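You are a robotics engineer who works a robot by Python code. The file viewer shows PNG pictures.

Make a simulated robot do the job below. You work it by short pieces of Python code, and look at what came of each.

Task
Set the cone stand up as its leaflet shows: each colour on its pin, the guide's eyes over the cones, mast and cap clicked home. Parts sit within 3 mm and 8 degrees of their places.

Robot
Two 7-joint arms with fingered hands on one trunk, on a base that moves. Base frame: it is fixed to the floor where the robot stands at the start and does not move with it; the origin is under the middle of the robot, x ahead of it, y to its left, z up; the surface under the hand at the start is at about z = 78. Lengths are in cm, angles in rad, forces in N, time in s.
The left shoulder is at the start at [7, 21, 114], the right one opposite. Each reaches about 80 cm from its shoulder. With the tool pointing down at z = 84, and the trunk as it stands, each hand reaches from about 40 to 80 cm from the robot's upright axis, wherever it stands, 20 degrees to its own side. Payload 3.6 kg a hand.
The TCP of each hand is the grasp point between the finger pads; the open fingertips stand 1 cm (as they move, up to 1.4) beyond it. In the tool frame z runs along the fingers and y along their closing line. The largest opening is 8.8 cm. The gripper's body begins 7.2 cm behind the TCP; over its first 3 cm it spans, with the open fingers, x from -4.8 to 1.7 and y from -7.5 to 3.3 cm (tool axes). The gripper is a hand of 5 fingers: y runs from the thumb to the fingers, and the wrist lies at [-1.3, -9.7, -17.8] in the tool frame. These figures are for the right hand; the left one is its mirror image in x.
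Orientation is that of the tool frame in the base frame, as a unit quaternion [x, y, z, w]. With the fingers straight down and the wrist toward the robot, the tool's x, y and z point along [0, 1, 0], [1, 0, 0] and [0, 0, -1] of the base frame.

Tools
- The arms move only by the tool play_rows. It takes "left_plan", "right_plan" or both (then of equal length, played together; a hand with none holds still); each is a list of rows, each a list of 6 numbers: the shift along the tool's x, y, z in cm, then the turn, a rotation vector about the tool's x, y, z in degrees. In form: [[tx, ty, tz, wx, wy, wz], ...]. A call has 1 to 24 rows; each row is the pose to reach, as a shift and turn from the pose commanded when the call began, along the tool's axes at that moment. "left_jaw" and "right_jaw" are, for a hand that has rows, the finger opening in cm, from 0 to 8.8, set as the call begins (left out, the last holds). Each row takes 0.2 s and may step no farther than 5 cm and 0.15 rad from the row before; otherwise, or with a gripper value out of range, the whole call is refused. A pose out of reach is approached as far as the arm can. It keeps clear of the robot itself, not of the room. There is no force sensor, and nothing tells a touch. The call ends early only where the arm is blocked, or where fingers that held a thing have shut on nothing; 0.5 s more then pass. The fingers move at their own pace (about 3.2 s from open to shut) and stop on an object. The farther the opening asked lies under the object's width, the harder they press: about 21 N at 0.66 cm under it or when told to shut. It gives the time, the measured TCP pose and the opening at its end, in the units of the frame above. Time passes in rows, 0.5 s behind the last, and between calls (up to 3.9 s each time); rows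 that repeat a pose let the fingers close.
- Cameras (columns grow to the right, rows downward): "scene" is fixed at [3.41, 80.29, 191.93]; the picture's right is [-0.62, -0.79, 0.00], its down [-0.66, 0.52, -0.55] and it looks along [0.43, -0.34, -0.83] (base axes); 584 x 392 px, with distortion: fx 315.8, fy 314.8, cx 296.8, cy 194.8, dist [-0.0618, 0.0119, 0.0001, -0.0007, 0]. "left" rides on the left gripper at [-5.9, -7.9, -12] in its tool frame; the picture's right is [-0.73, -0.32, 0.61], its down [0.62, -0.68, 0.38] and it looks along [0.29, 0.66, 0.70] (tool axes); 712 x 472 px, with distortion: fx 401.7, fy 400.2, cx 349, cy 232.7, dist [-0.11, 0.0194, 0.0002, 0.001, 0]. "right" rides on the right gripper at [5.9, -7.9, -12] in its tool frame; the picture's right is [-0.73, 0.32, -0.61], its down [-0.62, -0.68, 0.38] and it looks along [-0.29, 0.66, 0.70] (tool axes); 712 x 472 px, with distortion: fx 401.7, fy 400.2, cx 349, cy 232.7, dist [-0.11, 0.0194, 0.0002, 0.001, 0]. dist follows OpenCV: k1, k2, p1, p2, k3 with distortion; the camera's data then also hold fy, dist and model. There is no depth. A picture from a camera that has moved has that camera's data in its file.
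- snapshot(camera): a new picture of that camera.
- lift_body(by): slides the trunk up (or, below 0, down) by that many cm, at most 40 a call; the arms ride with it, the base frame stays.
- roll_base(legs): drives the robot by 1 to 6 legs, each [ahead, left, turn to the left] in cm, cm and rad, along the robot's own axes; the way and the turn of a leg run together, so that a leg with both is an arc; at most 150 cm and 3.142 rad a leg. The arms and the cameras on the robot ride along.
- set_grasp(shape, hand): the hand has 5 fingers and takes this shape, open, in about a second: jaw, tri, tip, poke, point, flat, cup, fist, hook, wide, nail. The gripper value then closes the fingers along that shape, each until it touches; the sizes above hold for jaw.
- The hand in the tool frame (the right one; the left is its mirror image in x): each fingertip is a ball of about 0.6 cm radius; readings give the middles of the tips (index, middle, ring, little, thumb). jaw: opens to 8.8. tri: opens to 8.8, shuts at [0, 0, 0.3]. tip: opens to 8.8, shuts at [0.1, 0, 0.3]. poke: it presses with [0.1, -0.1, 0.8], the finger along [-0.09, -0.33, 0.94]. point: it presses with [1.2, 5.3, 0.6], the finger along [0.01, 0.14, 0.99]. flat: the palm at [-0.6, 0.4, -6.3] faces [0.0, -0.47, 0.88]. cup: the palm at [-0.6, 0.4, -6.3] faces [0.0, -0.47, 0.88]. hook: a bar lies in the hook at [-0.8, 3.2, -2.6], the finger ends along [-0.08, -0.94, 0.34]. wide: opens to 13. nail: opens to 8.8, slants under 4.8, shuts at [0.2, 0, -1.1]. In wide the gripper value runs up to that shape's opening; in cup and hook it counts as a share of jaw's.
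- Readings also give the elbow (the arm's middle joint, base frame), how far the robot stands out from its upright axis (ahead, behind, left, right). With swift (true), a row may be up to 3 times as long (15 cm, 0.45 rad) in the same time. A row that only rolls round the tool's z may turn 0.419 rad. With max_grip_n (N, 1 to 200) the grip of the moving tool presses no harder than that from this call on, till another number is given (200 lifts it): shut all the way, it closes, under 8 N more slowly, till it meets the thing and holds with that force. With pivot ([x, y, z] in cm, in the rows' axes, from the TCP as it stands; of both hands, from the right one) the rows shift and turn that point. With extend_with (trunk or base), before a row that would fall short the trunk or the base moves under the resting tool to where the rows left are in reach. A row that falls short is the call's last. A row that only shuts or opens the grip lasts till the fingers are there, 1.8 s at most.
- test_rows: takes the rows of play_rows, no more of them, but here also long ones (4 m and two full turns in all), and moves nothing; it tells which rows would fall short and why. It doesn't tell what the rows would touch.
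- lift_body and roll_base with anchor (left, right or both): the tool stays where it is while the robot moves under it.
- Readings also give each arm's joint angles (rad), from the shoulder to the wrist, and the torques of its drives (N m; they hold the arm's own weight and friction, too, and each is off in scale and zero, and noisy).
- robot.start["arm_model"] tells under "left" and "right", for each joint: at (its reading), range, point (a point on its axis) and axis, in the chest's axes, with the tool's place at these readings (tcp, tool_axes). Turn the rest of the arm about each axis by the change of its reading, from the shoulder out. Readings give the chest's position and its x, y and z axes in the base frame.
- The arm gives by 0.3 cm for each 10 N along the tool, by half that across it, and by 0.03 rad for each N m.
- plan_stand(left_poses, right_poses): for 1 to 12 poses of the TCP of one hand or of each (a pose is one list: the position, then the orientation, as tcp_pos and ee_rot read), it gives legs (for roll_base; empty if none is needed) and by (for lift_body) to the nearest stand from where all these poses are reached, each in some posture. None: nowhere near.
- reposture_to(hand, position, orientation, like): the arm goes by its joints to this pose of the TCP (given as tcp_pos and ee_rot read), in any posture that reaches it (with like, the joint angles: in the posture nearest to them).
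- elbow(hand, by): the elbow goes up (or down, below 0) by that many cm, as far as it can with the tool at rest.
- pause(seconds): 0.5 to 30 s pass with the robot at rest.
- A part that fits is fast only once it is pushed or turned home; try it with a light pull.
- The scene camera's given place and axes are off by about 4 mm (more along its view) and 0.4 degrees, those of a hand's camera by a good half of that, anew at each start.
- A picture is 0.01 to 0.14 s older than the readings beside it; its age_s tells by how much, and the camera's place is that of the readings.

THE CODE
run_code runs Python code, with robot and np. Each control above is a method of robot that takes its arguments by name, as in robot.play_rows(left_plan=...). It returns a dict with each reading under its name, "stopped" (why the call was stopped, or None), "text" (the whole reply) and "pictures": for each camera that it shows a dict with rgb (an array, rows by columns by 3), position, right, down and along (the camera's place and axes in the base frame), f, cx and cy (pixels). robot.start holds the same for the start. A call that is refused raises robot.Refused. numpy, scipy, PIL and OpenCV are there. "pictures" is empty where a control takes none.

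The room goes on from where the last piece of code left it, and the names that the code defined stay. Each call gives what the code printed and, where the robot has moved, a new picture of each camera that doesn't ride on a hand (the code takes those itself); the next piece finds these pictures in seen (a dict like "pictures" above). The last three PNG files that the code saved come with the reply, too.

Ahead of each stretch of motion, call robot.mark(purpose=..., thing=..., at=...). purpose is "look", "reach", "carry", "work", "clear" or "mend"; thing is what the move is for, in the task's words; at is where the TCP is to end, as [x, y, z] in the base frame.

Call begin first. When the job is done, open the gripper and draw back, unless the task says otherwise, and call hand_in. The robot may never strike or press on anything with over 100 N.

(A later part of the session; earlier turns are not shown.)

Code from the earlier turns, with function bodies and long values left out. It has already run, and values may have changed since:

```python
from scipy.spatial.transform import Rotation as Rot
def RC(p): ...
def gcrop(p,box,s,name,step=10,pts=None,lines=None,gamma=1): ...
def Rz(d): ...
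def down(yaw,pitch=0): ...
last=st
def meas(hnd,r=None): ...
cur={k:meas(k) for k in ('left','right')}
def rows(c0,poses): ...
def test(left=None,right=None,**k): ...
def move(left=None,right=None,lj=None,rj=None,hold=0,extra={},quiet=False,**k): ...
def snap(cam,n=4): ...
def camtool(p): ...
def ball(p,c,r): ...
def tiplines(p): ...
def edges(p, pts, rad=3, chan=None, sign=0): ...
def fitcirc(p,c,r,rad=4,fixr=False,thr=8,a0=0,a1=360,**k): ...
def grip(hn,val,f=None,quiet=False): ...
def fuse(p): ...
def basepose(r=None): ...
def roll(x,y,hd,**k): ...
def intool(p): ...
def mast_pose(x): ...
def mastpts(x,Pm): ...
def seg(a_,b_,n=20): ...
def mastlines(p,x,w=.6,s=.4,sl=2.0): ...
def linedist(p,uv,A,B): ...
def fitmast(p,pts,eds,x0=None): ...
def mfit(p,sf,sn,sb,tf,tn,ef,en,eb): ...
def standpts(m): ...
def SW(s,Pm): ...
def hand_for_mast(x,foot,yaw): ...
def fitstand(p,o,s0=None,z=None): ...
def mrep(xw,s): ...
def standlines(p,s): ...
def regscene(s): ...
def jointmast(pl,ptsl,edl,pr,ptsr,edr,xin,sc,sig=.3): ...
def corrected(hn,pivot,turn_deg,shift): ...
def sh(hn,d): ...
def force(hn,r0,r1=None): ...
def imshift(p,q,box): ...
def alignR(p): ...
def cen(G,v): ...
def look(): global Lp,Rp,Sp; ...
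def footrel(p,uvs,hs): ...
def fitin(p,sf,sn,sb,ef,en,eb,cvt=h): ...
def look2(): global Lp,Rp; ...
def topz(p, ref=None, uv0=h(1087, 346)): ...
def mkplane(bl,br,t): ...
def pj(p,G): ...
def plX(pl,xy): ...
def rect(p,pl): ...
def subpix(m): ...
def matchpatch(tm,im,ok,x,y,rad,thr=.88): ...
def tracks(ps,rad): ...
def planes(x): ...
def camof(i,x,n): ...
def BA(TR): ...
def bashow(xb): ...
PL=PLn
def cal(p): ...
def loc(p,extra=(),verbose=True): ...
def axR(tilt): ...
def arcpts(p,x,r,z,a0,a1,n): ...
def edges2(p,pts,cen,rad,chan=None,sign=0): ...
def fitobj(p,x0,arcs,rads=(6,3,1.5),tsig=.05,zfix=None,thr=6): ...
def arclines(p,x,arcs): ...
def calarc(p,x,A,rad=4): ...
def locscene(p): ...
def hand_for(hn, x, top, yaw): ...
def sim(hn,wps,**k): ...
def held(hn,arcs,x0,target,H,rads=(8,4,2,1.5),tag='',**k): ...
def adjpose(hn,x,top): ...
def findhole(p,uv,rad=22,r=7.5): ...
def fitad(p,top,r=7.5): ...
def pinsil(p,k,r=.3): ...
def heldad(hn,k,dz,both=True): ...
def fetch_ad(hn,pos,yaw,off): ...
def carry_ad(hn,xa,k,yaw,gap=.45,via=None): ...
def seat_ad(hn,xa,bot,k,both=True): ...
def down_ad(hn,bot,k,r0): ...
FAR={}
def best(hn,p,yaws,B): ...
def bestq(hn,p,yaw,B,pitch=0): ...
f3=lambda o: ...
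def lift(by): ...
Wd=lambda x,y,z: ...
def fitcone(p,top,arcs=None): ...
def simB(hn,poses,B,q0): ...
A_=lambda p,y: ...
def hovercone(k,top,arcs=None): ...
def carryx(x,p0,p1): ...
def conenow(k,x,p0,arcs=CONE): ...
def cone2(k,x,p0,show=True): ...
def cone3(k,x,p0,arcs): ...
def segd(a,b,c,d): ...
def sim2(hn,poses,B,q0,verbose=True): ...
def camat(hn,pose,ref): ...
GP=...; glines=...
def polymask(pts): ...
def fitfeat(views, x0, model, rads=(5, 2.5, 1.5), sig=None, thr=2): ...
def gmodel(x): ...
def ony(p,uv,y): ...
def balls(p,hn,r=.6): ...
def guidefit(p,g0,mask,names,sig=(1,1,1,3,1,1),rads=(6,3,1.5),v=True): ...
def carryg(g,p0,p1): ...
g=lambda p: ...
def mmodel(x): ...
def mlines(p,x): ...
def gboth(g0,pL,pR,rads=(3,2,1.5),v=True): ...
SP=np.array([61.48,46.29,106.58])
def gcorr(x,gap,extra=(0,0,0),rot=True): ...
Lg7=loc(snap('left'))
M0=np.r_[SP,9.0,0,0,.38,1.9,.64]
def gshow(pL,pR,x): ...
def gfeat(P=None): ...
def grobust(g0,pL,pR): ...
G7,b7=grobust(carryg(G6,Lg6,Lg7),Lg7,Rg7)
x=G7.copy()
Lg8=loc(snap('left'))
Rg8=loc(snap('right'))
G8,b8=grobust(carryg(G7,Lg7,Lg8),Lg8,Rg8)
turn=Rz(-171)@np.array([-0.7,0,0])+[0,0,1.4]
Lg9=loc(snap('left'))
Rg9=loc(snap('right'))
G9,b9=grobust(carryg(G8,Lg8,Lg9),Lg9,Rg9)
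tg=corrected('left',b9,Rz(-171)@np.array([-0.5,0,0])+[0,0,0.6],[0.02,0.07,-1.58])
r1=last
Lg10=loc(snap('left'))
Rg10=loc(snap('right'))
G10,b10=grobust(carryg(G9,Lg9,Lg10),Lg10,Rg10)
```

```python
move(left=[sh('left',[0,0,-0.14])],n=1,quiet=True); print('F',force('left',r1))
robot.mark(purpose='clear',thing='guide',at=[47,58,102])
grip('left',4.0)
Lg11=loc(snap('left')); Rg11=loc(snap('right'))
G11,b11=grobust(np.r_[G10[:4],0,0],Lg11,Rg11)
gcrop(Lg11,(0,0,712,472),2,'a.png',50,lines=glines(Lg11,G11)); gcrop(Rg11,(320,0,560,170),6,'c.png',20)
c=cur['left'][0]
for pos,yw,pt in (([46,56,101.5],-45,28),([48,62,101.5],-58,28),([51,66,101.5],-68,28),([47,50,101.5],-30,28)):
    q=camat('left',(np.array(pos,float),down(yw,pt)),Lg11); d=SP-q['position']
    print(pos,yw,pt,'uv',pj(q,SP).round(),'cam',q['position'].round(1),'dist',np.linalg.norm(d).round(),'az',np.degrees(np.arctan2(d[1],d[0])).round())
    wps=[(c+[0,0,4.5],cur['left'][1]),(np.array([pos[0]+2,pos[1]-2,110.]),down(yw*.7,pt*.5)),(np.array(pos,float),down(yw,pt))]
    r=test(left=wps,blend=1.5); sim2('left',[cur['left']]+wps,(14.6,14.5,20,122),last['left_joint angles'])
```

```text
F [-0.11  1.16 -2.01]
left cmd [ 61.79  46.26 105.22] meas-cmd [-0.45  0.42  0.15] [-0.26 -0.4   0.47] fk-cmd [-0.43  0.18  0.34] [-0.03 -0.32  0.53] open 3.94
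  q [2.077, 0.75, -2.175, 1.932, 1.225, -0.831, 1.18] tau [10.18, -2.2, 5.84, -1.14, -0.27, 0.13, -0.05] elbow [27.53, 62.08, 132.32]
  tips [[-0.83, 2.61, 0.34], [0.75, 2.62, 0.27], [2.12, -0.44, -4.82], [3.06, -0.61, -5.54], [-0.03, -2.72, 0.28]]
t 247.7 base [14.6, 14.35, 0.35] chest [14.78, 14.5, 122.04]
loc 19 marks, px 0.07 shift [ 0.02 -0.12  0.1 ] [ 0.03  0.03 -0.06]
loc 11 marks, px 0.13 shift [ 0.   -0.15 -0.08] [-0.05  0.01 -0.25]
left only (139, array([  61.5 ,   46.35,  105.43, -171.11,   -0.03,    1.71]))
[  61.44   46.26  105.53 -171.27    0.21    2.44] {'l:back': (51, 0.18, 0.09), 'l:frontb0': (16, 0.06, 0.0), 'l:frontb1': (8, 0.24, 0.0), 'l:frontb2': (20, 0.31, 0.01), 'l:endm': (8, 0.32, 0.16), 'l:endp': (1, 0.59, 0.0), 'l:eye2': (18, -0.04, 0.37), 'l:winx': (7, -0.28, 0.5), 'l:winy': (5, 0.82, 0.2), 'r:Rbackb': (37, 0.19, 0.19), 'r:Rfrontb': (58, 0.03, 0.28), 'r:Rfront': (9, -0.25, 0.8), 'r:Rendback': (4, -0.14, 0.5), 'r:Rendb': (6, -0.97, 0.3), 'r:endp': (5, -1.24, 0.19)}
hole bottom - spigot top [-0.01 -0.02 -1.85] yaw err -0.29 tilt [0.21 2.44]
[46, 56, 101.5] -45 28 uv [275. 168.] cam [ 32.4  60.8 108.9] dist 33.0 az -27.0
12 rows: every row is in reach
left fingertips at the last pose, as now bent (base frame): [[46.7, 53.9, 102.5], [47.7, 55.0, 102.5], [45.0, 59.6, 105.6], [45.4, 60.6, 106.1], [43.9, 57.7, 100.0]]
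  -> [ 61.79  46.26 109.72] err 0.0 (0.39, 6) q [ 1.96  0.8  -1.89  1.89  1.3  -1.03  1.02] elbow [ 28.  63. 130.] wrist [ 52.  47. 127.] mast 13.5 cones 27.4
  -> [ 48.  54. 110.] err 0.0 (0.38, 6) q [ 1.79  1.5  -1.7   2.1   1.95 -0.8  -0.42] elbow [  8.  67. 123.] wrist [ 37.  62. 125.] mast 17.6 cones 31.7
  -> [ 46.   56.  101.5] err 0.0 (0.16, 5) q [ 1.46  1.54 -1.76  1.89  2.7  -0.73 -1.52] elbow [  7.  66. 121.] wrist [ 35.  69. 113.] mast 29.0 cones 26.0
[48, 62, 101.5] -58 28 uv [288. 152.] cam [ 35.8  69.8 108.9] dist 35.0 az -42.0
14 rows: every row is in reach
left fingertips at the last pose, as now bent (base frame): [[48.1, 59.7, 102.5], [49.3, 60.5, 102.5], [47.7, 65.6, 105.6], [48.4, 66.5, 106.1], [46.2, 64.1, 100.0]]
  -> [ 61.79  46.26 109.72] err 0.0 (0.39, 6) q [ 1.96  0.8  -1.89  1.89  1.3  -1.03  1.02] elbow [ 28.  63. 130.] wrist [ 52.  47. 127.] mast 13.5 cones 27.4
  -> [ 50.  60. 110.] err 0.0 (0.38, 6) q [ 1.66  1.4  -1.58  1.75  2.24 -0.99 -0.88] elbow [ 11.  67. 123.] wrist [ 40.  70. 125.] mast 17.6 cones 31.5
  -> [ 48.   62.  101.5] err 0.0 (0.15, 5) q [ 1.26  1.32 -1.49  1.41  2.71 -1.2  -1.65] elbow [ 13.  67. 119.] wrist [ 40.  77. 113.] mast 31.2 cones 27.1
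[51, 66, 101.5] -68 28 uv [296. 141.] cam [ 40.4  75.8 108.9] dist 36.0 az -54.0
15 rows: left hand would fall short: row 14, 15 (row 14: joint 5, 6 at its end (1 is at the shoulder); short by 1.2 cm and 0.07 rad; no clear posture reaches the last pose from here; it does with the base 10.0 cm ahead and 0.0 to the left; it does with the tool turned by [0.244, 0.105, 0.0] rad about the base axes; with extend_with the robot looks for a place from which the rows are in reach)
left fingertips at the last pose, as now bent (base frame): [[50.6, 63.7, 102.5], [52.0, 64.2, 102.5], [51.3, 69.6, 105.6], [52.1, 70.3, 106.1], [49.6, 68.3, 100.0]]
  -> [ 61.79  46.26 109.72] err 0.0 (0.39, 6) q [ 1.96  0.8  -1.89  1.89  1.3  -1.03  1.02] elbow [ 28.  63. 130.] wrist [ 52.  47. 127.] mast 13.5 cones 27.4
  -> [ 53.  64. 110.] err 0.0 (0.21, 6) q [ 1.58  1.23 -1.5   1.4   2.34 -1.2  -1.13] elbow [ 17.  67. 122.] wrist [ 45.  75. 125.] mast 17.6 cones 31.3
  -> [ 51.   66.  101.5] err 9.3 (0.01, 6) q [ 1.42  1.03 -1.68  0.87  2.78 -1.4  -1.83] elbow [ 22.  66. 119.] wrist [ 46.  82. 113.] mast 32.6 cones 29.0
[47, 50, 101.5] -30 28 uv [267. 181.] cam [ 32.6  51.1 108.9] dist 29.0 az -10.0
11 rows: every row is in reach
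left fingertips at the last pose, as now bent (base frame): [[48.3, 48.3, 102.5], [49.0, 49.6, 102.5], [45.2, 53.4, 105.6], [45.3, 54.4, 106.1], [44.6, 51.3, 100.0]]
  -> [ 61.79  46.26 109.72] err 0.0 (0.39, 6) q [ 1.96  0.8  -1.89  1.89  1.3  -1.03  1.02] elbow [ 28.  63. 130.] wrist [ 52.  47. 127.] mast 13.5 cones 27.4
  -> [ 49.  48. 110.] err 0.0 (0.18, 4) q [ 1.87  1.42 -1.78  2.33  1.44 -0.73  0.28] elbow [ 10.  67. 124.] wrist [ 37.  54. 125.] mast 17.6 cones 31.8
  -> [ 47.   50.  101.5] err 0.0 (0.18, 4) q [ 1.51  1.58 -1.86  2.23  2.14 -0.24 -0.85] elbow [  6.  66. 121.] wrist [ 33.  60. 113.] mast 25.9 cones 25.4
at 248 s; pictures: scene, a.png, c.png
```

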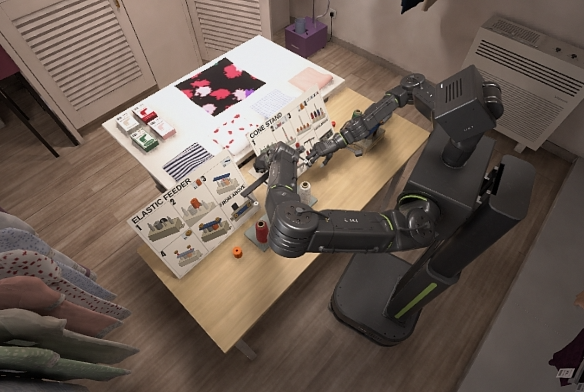

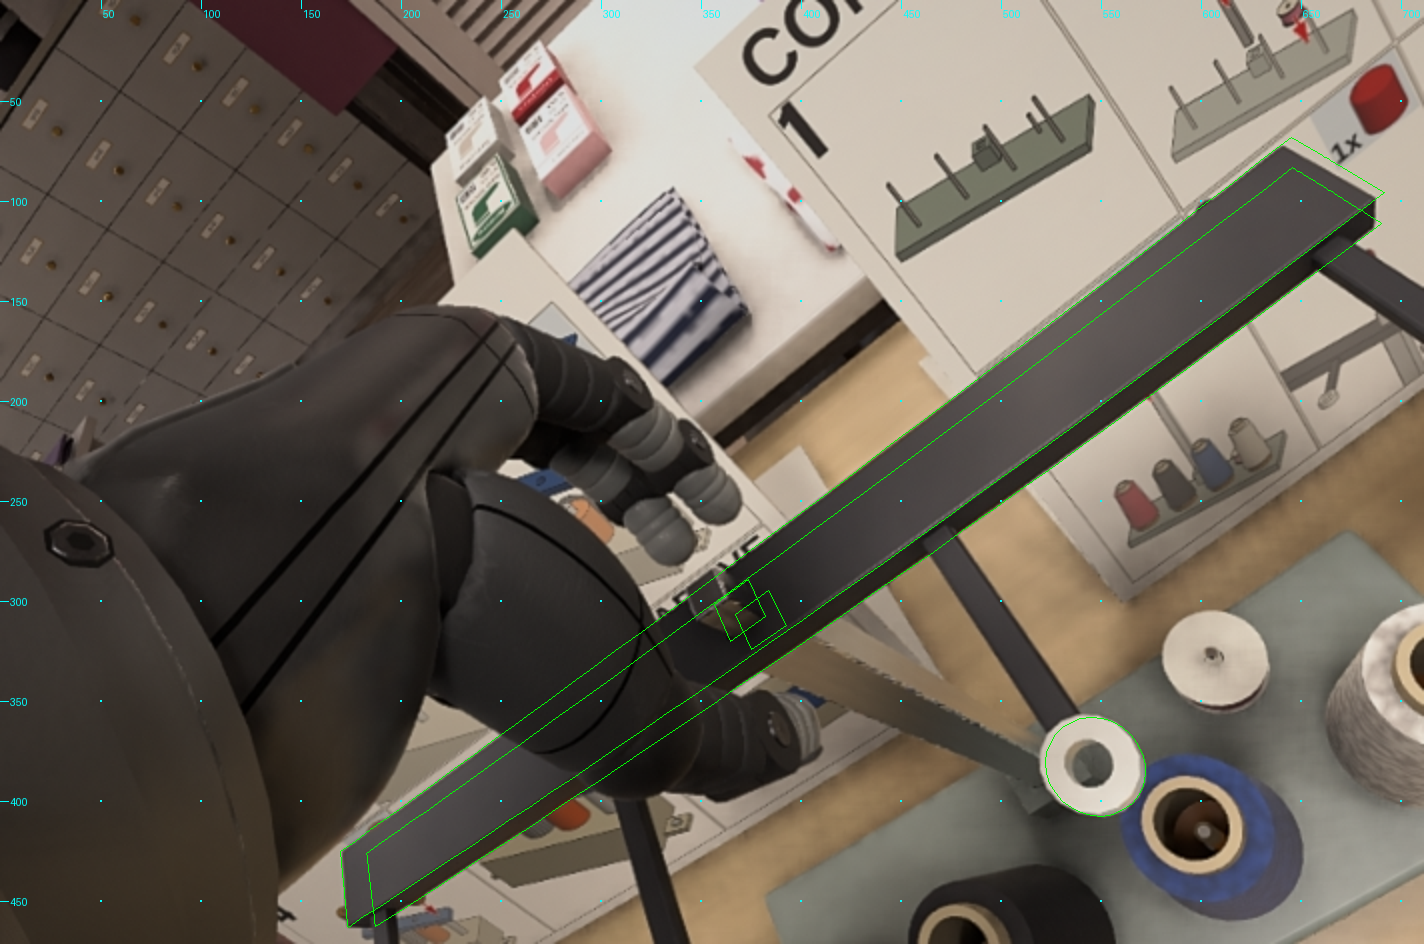

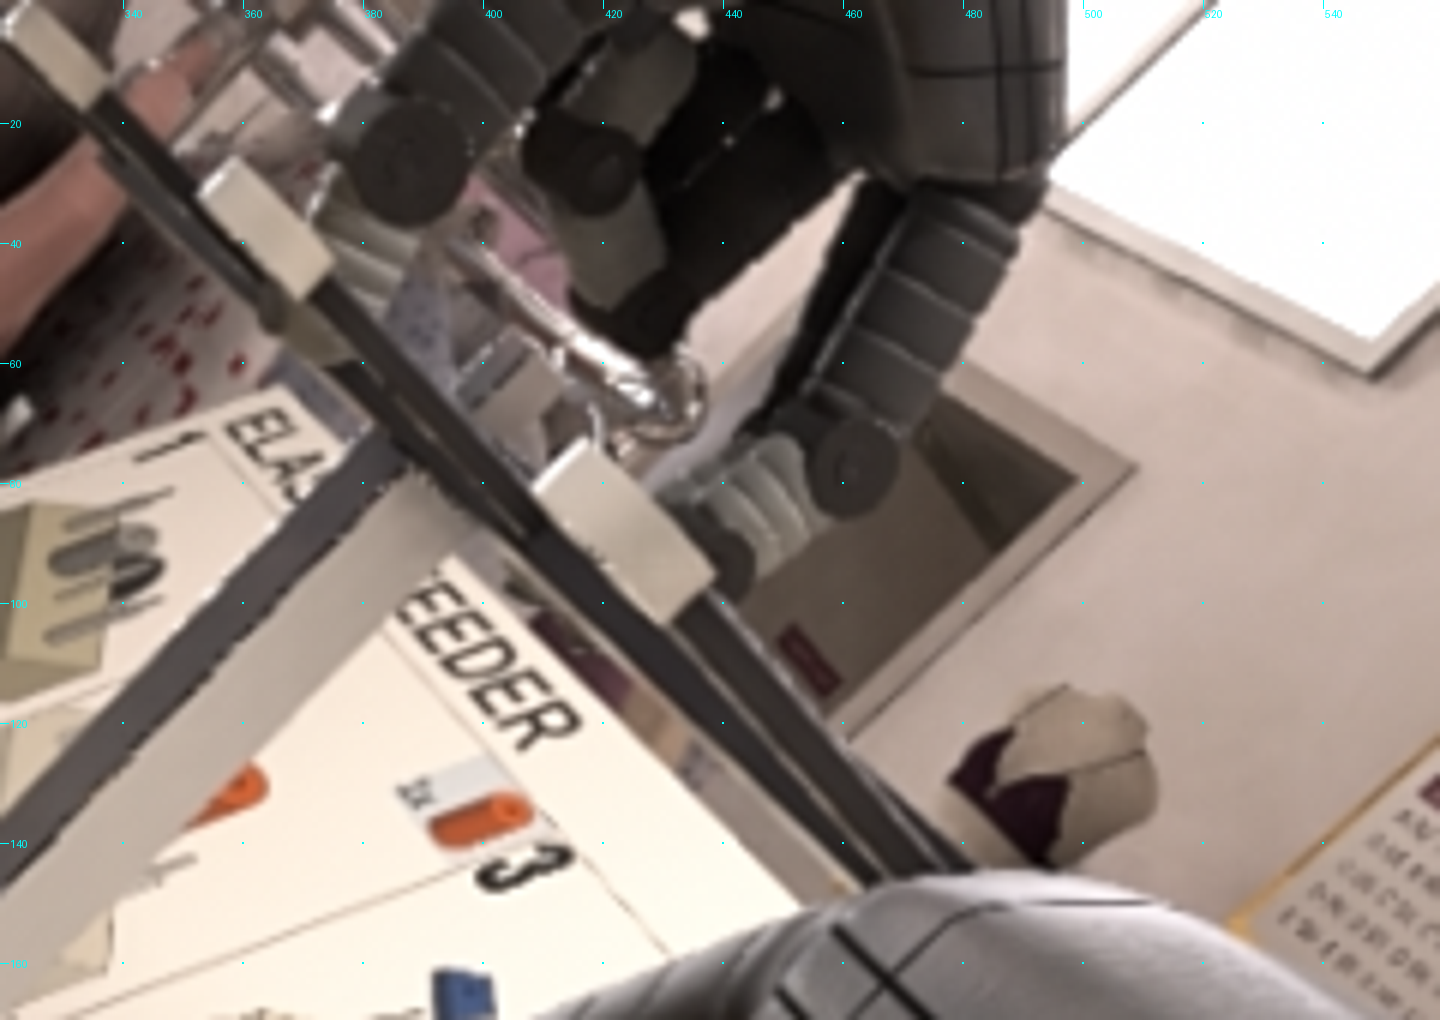

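```python
c=cur['left'][0]
LW=(np.array([44,59,100.]),down(-52,16)); q=camat('left',LW,Lg11); print(pj(q,SP),q['position'])
wl=[(c+[0,0,5],cur['left'][1]),(np.array([48,55,110.]),down(-30,6)),LW]
r=test(left=wl,blend=2)
C_=np.array(FAR['cap'])
wr=[(np.array([60,20,96.5]),down(58,14)),A_([66.5,7,96],25),A_([76,-6.5,95],5),A_([84.4,-6.6,88.5],0),A_([84.7,-6.6,83],0)]
r2=test(right=wr,blend=2.5)
if 'every row is in reach' in r['text'] and 'every row is in reach' in r2['text']:
    robot.mark(purpose='clear',thing='guide',at=[44,59,100])
    move(left=wl,blend=2,v=3.2)
    Lc0=loc(snap('left')); Rc0=loc(snap('right'))
    robot.mark(purpose='reach',thing='cap',at=[84.4,-6.6,79.4])
    move(right=wr,blend=2.5,rj=4.2,v=3.5)
    Rc1=loc(snap('right'))
    gcrop(Lc0,(0,0,712,472),2,'a.png',50,pts=pj(Lc0,SP)); gcrop(Rc1,(0,0,712,472),2,'b.png',50,pts=pj(Rc1,C_))
```

```text
[209.46 130.96] [ 32.19  64.02 109.91]
13 rows: every row is in reach
left fingertips at the last pose, as now bent (base frame): [[44.5, 56.6, 100.5], [45.6, 57.6, 100.5], [44.0, 61.9, 104.6], [44.6, 62.7, 105.1], [41.9, 61.1, 99.0]]
19 rows: every row is in reach
right fingertips at the last pose, as now bent (base frame): [[87.7, -5.8, 82.7], [87.7, -7.3, 82.8], [83.8, -8.7, 87.8], [83.7, -9.6, 88.3], [80.9, -6.5, 82.8]]
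left cmd [ 44.  59. 100.] meas-cmd [-0.52  0.08 -0.08] [-0.15 -0.18  0.6 ] fk-cmd [-0.66 -0.21  0.25] [-0.03 -0.32  0.39] open 4.0
  q [1.906, 1.518, -2.157, 1.824, 2.473, -0.922, -1.393] tau [5.34, -4.64, 6.25, 0.43, 0.47, 0.13, 0.0] elbow [7.58, 66.71, 121.87]
  tips [[-0.83, 2.61, 0.34], [0.75, 2.62, 0.27], [2.11, -0.65, -4.57], [3.1, -0.6, -5.21], [-0.03, -2.72, 0.28]]
t 251.5 base [14.6, 14.34, 0.35] chest [14.53, 14.54, 122.05]
loc 42 marks, px 0.08 shift [0.06 0.14 0.04] [0.09 0.01 0.06]
loc 11 marks, px 0.08 shift [ 0.02 -0.18 -0.11] [-0.04  0.05 -0.25]
right cmd [84.7 -6.6 83. ] meas-cmd [-0.39 -0.08  0.12] [-0.24 -0.24 -0.16] fk-cmd [-0.4  -0.35 -0.07] [-0.25 -0.24  0.02] open 4.18
  q [1.127, 1.052, -1.609, 1.312, 0.82, -0.663, 1.061] tau [10.98, 3.03, 5.72, 0.02, -0.37, 0.16, 0.08] elbow [51.71, -21.09, 114.37]
  tips [[0.73, 2.68, 0.45], [-0.72, 2.72, 0.31], [-2.15, -0.64, -4.58], [-2.97, -0.72, -5.23], [0.02, -2.84, 0.21]]
t 256.5 base [14.6, 14.34, 0.35] chest [14.77, 14.46, 121.81]
loc: no marks
at 257 s; pictures: scene, a.png, b.png
```

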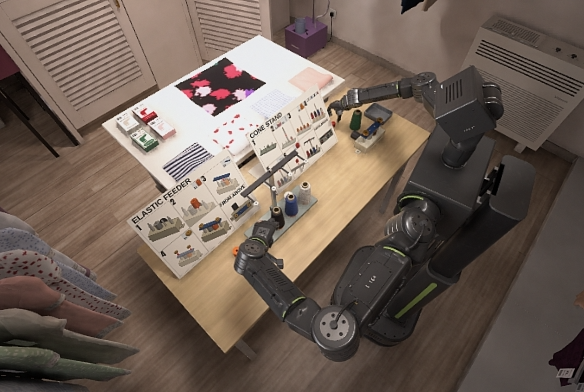

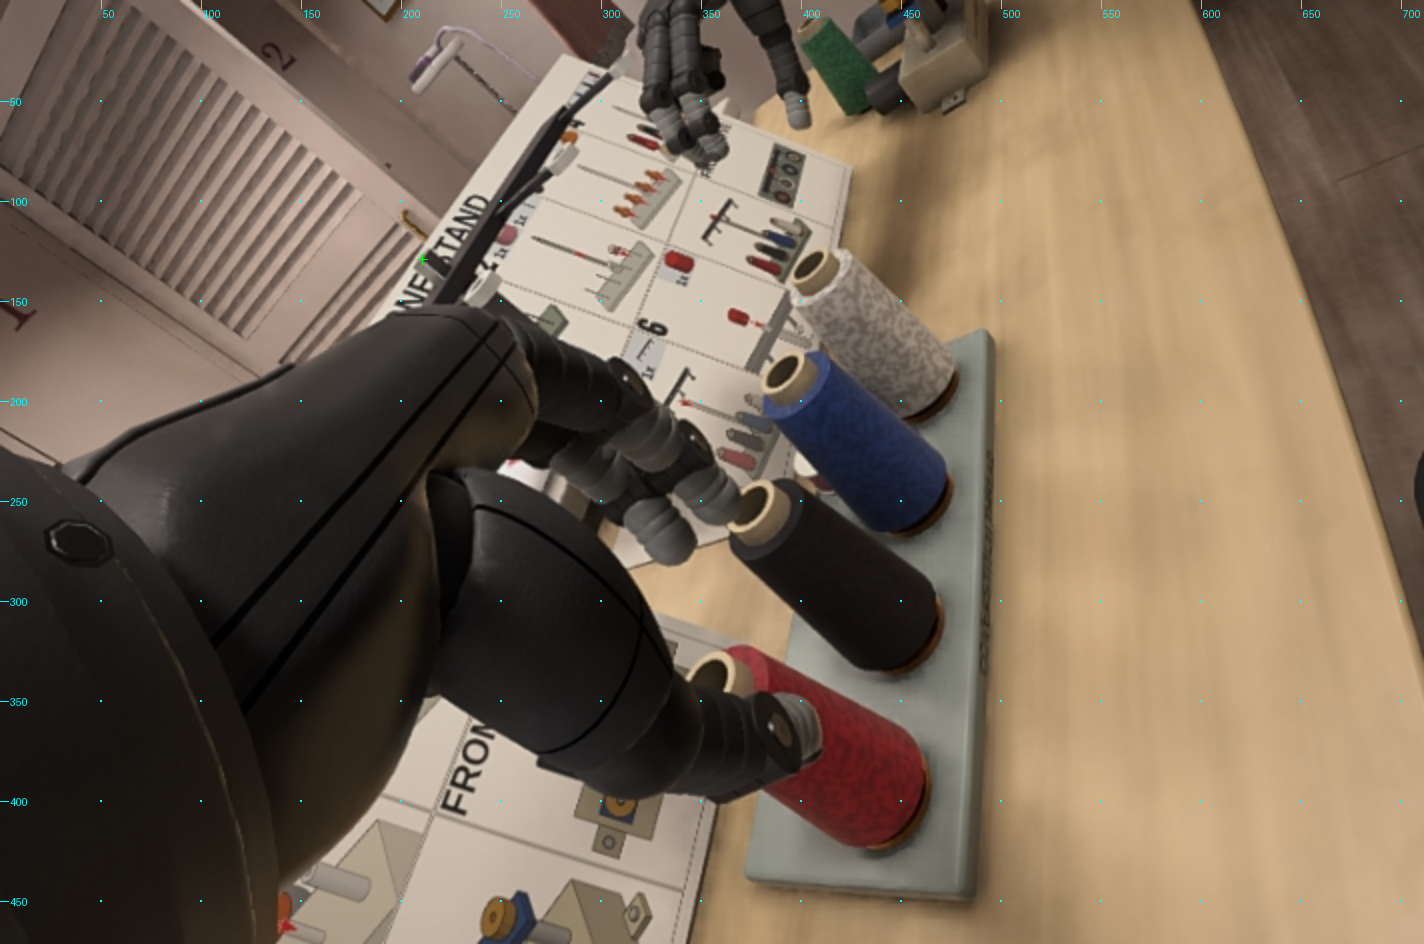

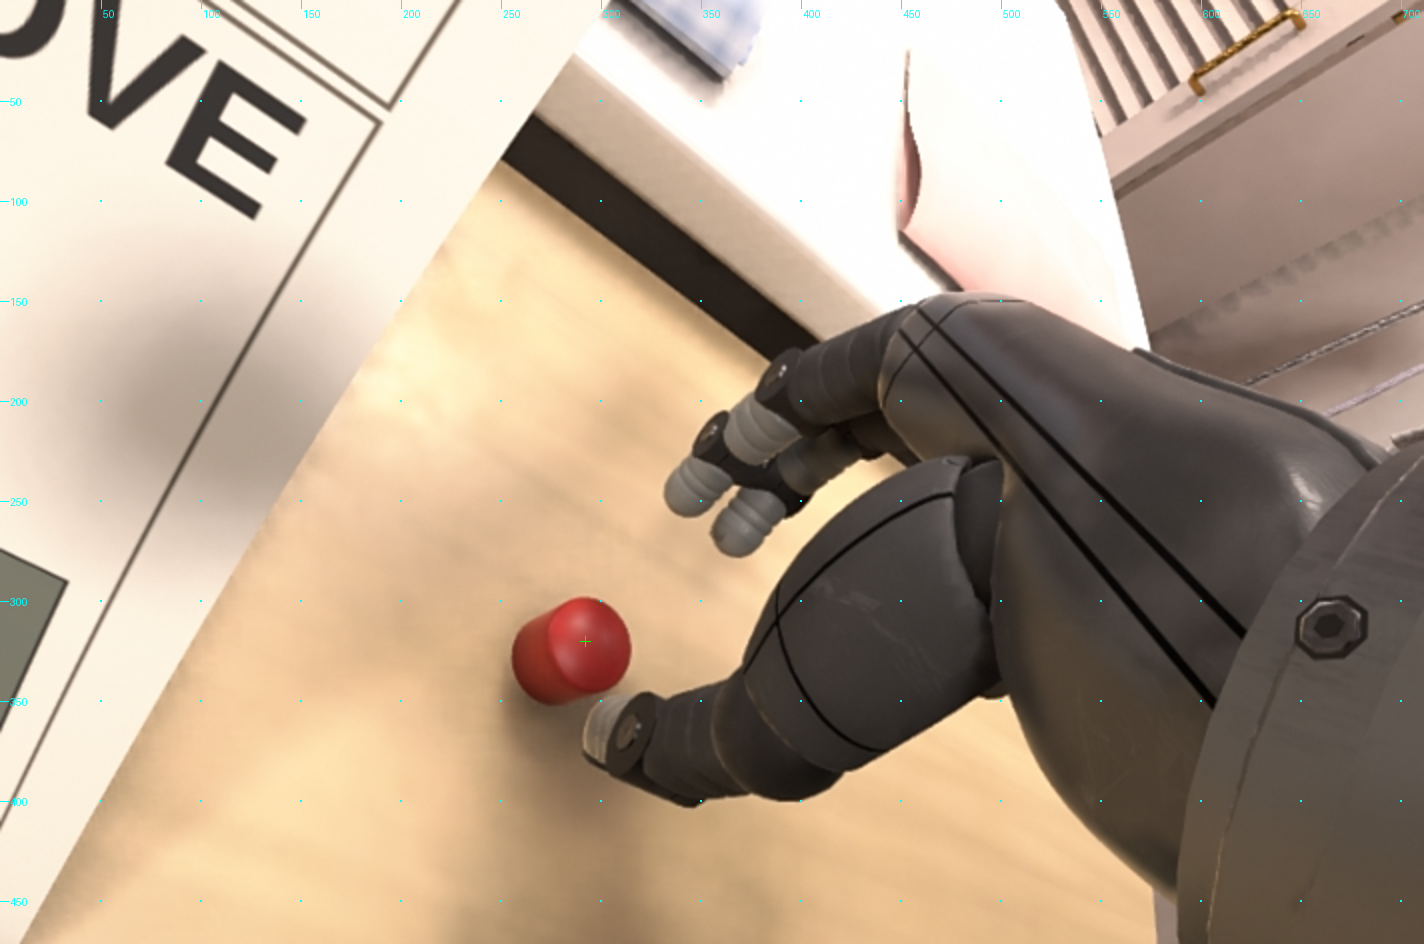

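```python
def capmodel_for(p):
    def M(x):
        # x: bottom centre xyz, tilt x, tilt y (deg), radius, height
        R=Rot.from_rotvec([x[3],x[4],0],degrees=True).as_matrix(); r,H=x[5:7]; out={}
        for q in p:
            c=R.T@(q['position']-x[:3]); a0=np.arctan2(c[1],c[0]); da=np.arccos(r/np.hypot(c[0],c[1])); k=q['cam'][0]
            ring=lambda a,z:np.c_[r*np.cos(a),r*np.sin(a),z+0*a]
            F={'top':ring(a0+np.linspace(da+.15,2*np.pi-da-.15,30),H),'bot':ring(a0+np.linspace(-da+.15,da-.15,30),0),'near':ring(a0+np.linspace(-da+.3,da-.3,20),H),
               's1':ring(np.full(14,a0+da),np.linspace(.12,H-.12,14)),'s2':ring(np.full(14,a0-da),np.linspace(.12,H-.12,14))}
            out.update({k+n:v@R.T+x[:3] for n,v in F.items()})
        out['cen']=x[:3]+R[:,2]*H/2; return out
    return M
def redpic(p):
    a=p['rgb'].astype(float); return p
CP0=np.r_[84.33,-6.7,78.1,0,0,1.1,1.8]
CP1,rep=fitfeat([(Rc1,['rtop','rbot','rs1','rs2'],None)],CP0,capmodel_for([Rc1]),rads=(5,3,1.5),sig=np.array([1,1,.005,.05,.05,1,1]),thr=3); print(CP1.round(3),rep)
def caplines(p,x): 
    M=capmodel_for([p])(x); return [pj(p,v) for k,v in M.items() if k!='cen']
gcrop(Rc1,(240,280,340,370),10,'a.png',10,lines=caplines(Rc1,CP1))
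pm,Rm=meas('right'); print('cap bottom in tool',Rm.T@(CP1[:3]-pm))
Lc1=loc(snap('left',8)); gcrop(Lc1,(170,80,290,180),10,'b.png',10,lines=mlines(Lc1,M0),gamma=.7)
print('camera to leaflet at grasp',PL[0]['n']@(Rc1['position']-[0,0,3.7]-PL[0]['o']))
```

```text
[84.41 -6.74 78.1   0.   -0.    1.08  1.8 ] {'r:rtop': (30, -0.01, 0.1), 'r:rbot': (30, -0.0, 0.09), 'r:rs1': (14, 0.23, 0.2), 'r:rs2': (14, -0.05, 0.05)}
cap bottom in tool [-0.04  0.07  5.02]
loc 52 marks, px 0.07 shift [0.09 0.15 0.05] [0.17 0.04 0.03]
camera to leaflet at grasp 5.236947512302454
at 257 s; pictures: a.png, b.png
```

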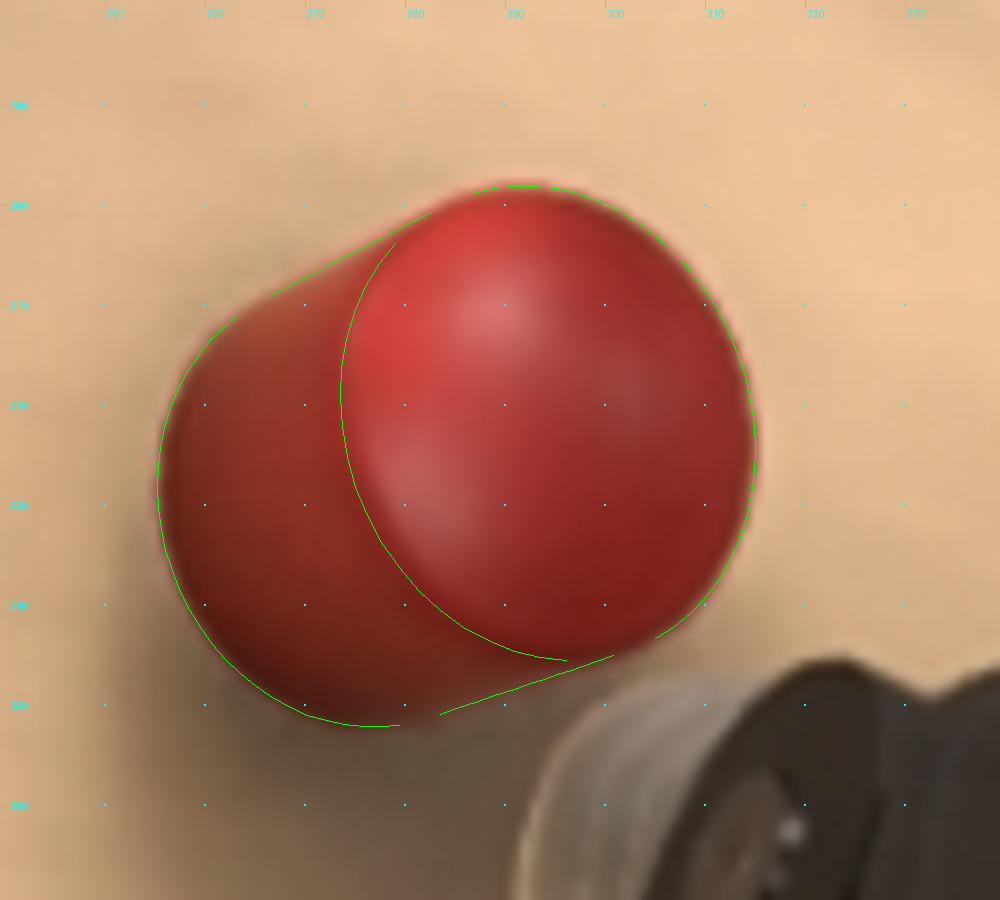

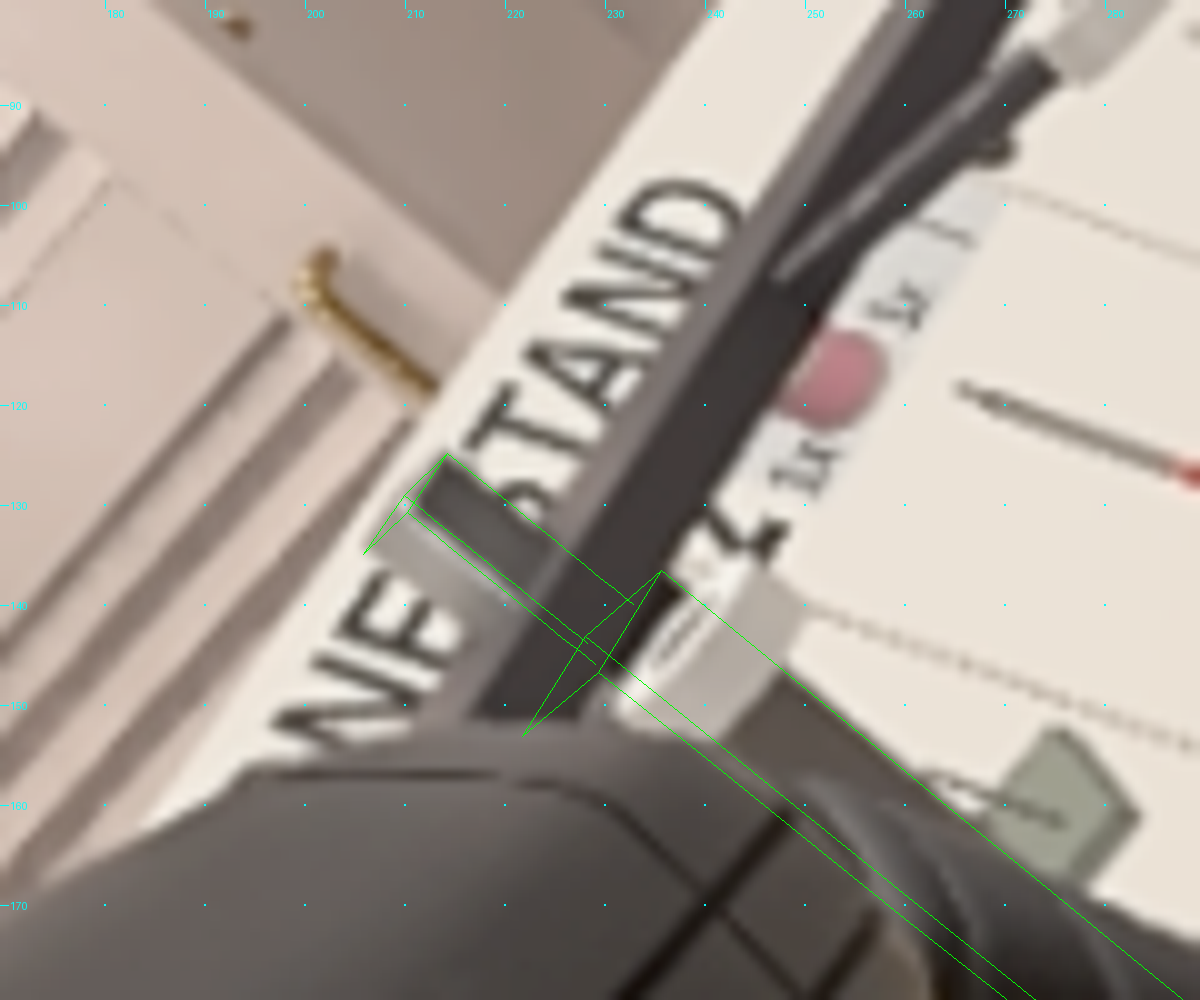

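```python
r0=last
move(right=[sh('right',[0.08,-0.1,-3.78])],v=1.0)
print('F',force('right',r0))
p=cal(snap('right')); CP2,rep=fitfeat([(p,['rtop','rbot','rs1','rs2'],polymask([(285,345),(375,325),(375,400),(285,400)]))],CP1,capmodel_for([p]),rads=(6,3,1.5),sig=np.array([1,1,.1,.05,.05,.001,.001]),thr=3)
pm,Rm=meas('right'); tc=Rm.T@(CP2[:3]-pm); print('cap bottom in tool',tc,rep)
if abs(tc[0])<.2 and abs(tc[1])<.3 and 1.1<tc[2]<1.55:
    grip('right',0,8)
Rc2=cal(snap('right')); gcrop(Rc2,(260,230,420,380),7,'a.png',10,lines=caplines(Rc2,CP2))
yw=68
wr=[A_([84.3,-6.7,87],0),A_([77,-6,97],6),A_([66,8,107],32),A_([60,28,112],55),A_([61.6,45.6,112],yw),A_([61.7,46.1,110],yw)]
r=test(right=wr+[A_([61.7,46.1,106.3],yw)],blend=2.5); sim2('right',[cur['right']]+wr,(14.6,14.5,20,122),last['right_joint angles'])
```

```text
right cmd [84.78 -6.7  79.22] meas-cmd [-0.38  0.09 -0.03] [-0.24 -0.24 -0.16] fk-cmd [-0.2  -0.2   0.05] [-0.09 -0.29  0.02] open 4.18
  q [1.058, 0.979, -1.606, 1.189, 0.794, -0.581, 1.077] tau [10.44, 3.77, 5.0, -0.56, -0.28, 0.22, 0.12] elbow [52.34, -19.22, 111.84]
  tips [[0.73, 2.68, 0.45], [-0.72, 2.72, 0.31], [-2.15, -0.64, -4.58], [-2.97, -0.72, -5.23], [0.02, -2.84, 0.21]]
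t 258.3 base [14.6, 14.34, 0.35] chest [14.77, 14.46, 121.81]
F [ 1.93  0.06 -3.11]
cap bottom in tool [-0.05 -0.09  1.21] {'r:rtop': (28, 0.03, 0.1), 'r:rbot': (23, -0.0, 0.08), 'r:rs2': (14, 0.17, 0.55)}
right cmd [84.78 -6.7  79.22] meas-cmd [-0.42  0.12 -0.01] [-0.24 -0.24 -0.16] fk-cmd [-0.23 -0.    0.12] [ 0.03 -0.33  0.13] open 1.14
  q [1.058, 0.979, -1.604, 1.194, 0.791, -0.583, 1.08] tau [10.74, 4.12, 5.21, -0.48, -0.2, 0.2, 0.04] elbow [52.32, -19.7, 112.25]
  tips [[0.8, 1.09, 0.4], [-0.67, 1.07, 0.31], [-1.95, -0.63, -5.12], [-3.02, -0.63, -5.45], [-0.08, -1.59, 0.37]]
t 260.3 base [14.6, 14.34, 0.35] chest [14.77, 14.46, 121.81]
24 rows: every row is in reach
right fingertips at the last pose, as now bent (base frame): [[61.2, 47.5, 105.9], [62.6, 47.0, 106.0], [63.1, 44.9, 111.4], [64.0, 44.4, 111.8], [61.0, 44.7, 106.0]]
  -> [84.3 -6.7 87. ] err 0.0 (0.64, 6) q [ 1.11  1.1  -1.47  1.39  0.86 -0.77  0.97] elbow [ 51. -22. 115.] wrist [ 75.  -8. 105.] mast 55.8 cones 45.3
  -> [77. -6. 97.] err 0.0 (0.43, 6) q [ 1.21  1.37 -1.39  1.87  0.94 -0.98  0.93] elbow [ 46. -28. 119.] wrist [ 67.  -8. 115.] mast 55.1 cones 46.8
  -> [ 66.   8. 107.] err 0.0 (0.18, 6) q [ 1.47  1.27 -1.36  2.26  1.15 -1.23  0.84] elbow [ 49. -26. 121.] wrist [ 58.   2. 125.] mast 44.9 cones 42.0
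  -> [ 60.  28. 112.] err 0.0 (0.17, 6) q [ 1.85  0.65 -1.63  2.05  1.33 -1.13  0.89] elbow [ 57. -10. 129.] wrist [ 55.  19. 130.] mast 30.9 cones 36.1
  -> [ 61.6  45.6 112. ] err 0.0 (0.31, 6) q [ 1.82  0.1  -1.66  1.34  1.55 -0.97  0.47] elbow [ 56.   7. 129.] wrist [ 59.  36. 130.] mast 20.1 cones 34.2
  -> [ 61.7  46.1 110. ] err 0.0 (0.44, 6) q [ 1.79  0.08 -1.69  1.32  1.52 -0.94  0.48] elbow [ 56.   8. 128.] wrist [ 59.  37. 128.] mast 18.1 cones 32.5
at 260 s; pictures: scene, a.png
```

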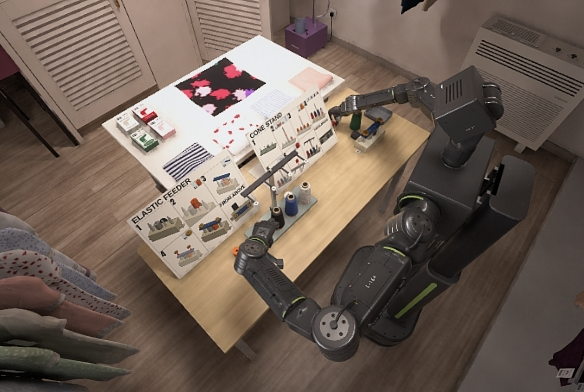

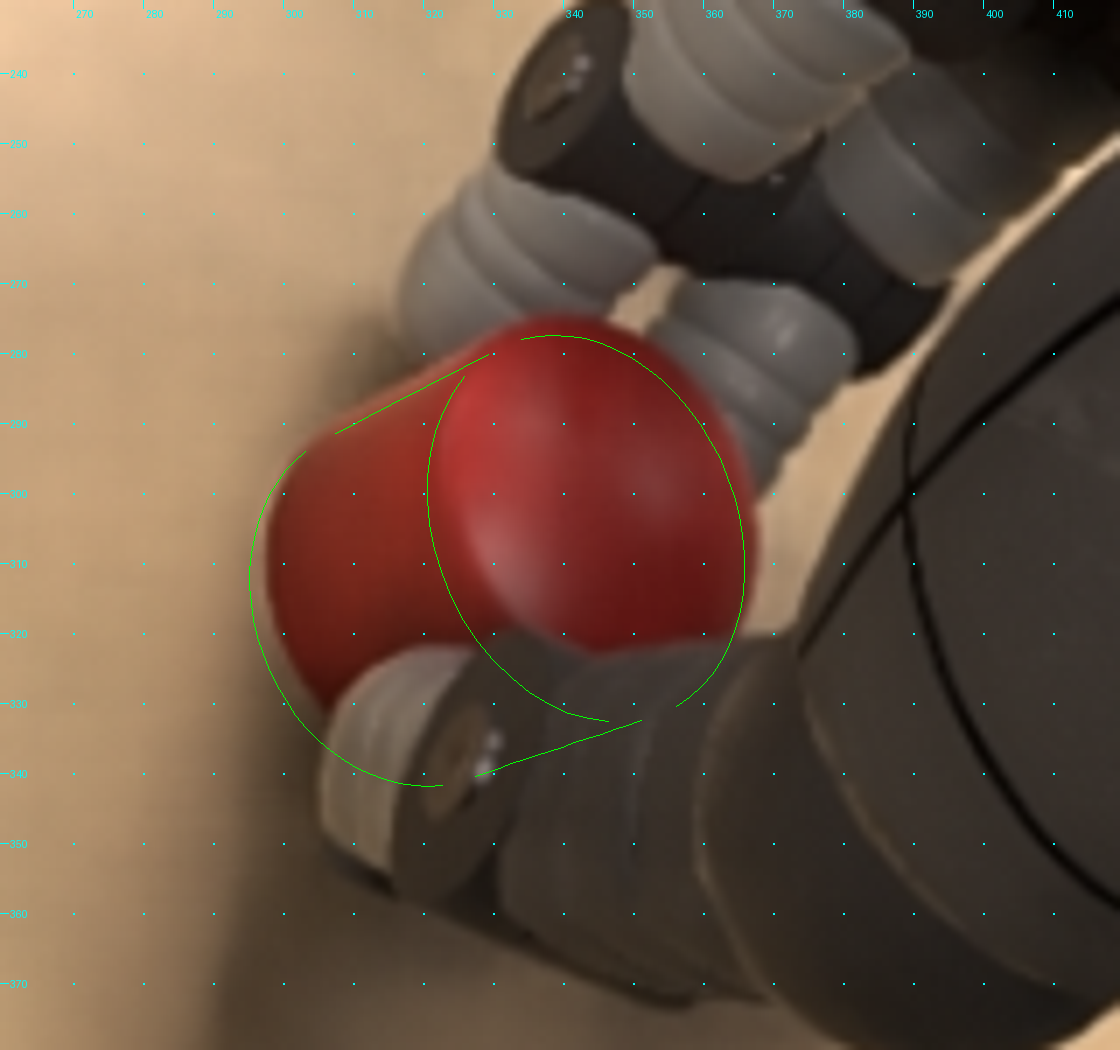

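```python
RM=polymask([(300,335),(308,320),(335,315),(372,315),(385,295),(420,280),(420,400),(300,400)])
CP3,rep=fitfeat([(Rc2,['rtop','rbot','rs1','rs2'],RM)],CP2,capmodel_for([Rc2]),rads=(6,3,1.5),sig=np.array([1,1,.02,.5,.5,.001,.001]),thr=3)
pm,Rm=meas('right'); tc=Rm.T@(CP3[:3]-pm); print('cap bottom in tool',tc,CP3,rep)
robot.mark(purpose='carry',thing='cap',at=[61.6,46.2,106.7])
move(right=wr,blend=2.5,v=3.3)
def carryc(x,p0,p1):
    T=RC(p1)@RC(p0).T; ax=T@Rot.from_rotvec([x[3],x[4],0],degrees=True).as_matrix()[:,2]
    return np.r_[p1['position']+T@(x[:3]-p0['position']),np.degrees([-ax[1],ax[0]]),x[5:]]
Rc3=loc(snap('right')); Lc3=loc(snap('left',8))
CP4=carryc(CP3,Rc2,Rc3); print(CP4)
gcrop(Rc3,(0,0,712,472),2,'a.png',50,lines=caplines(Rc3,CP4)+mlines(Rc3,M0)+glines(Rc3,np.r_[61.48,46.29,105.48,-171.1,0,0]))
gcrop(Rc3,(250,255,390,365),9,'b.png',10,lines=caplines(Rc3,CP4)+mlines(Rc3,M0),gamma=.7)
gcrop(Lc3,(140,60,260,160),10,'c.png',10,lines=caplines(Lc3,CP4)+mlines(Lc3,M0),gamma=.7)
```

```text
cap bottom in tool [-0.11  0.12  1.23] [84.48 -6.7  77.98 -0.26 -0.07  1.08  1.8 ] {'r:rtop': (23, 0.03, 0.1), 'r:rbot': (18, 0.07, 0.12), 'r:rs2': (14, -0.53, 0.14)}
right cmd [ 61.7  46.1 110. ] meas-cmd [-0.23  0.08  0.13] [ 0.05 -0.36 -0.15] fk-cmd [-0.25 -0.17  0.27] [ 0.18 -0.28 -0.09] open 1.11
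  q [1.665, 0.105, -1.503, 1.361, 1.354, -1.079, 0.487] tau [13.75, 0.19, 6.09, -0.19, -0.2, 0.33, 0.04] elbow [57.04, 7.34, 125.06]
  tips [[0.81, 1.11, 0.43], [-0.78, 0.98, 0.3], [-2.11, -0.41, -5.46], [-3.12, -0.42, -5.87], [0.0, -1.66, 0.26]]
t 267.7 base [14.6, 14.34, 0.35] chest [14.63, 14.75, 121.95]
loc 2 marks, px 0.08 shift [ 0.04 -0.27  0.02] [-0.09 -0.02 -0.12]
loc 51 marks, px 0.09 shift [-0.    0.09  0.05] [0.19 0.13 0.07]
[ 61.66  46.   108.78  -0.26  -0.32   1.08   1.8 ]
at 268 s; pictures: scene, a.png, b.png, c.png
```

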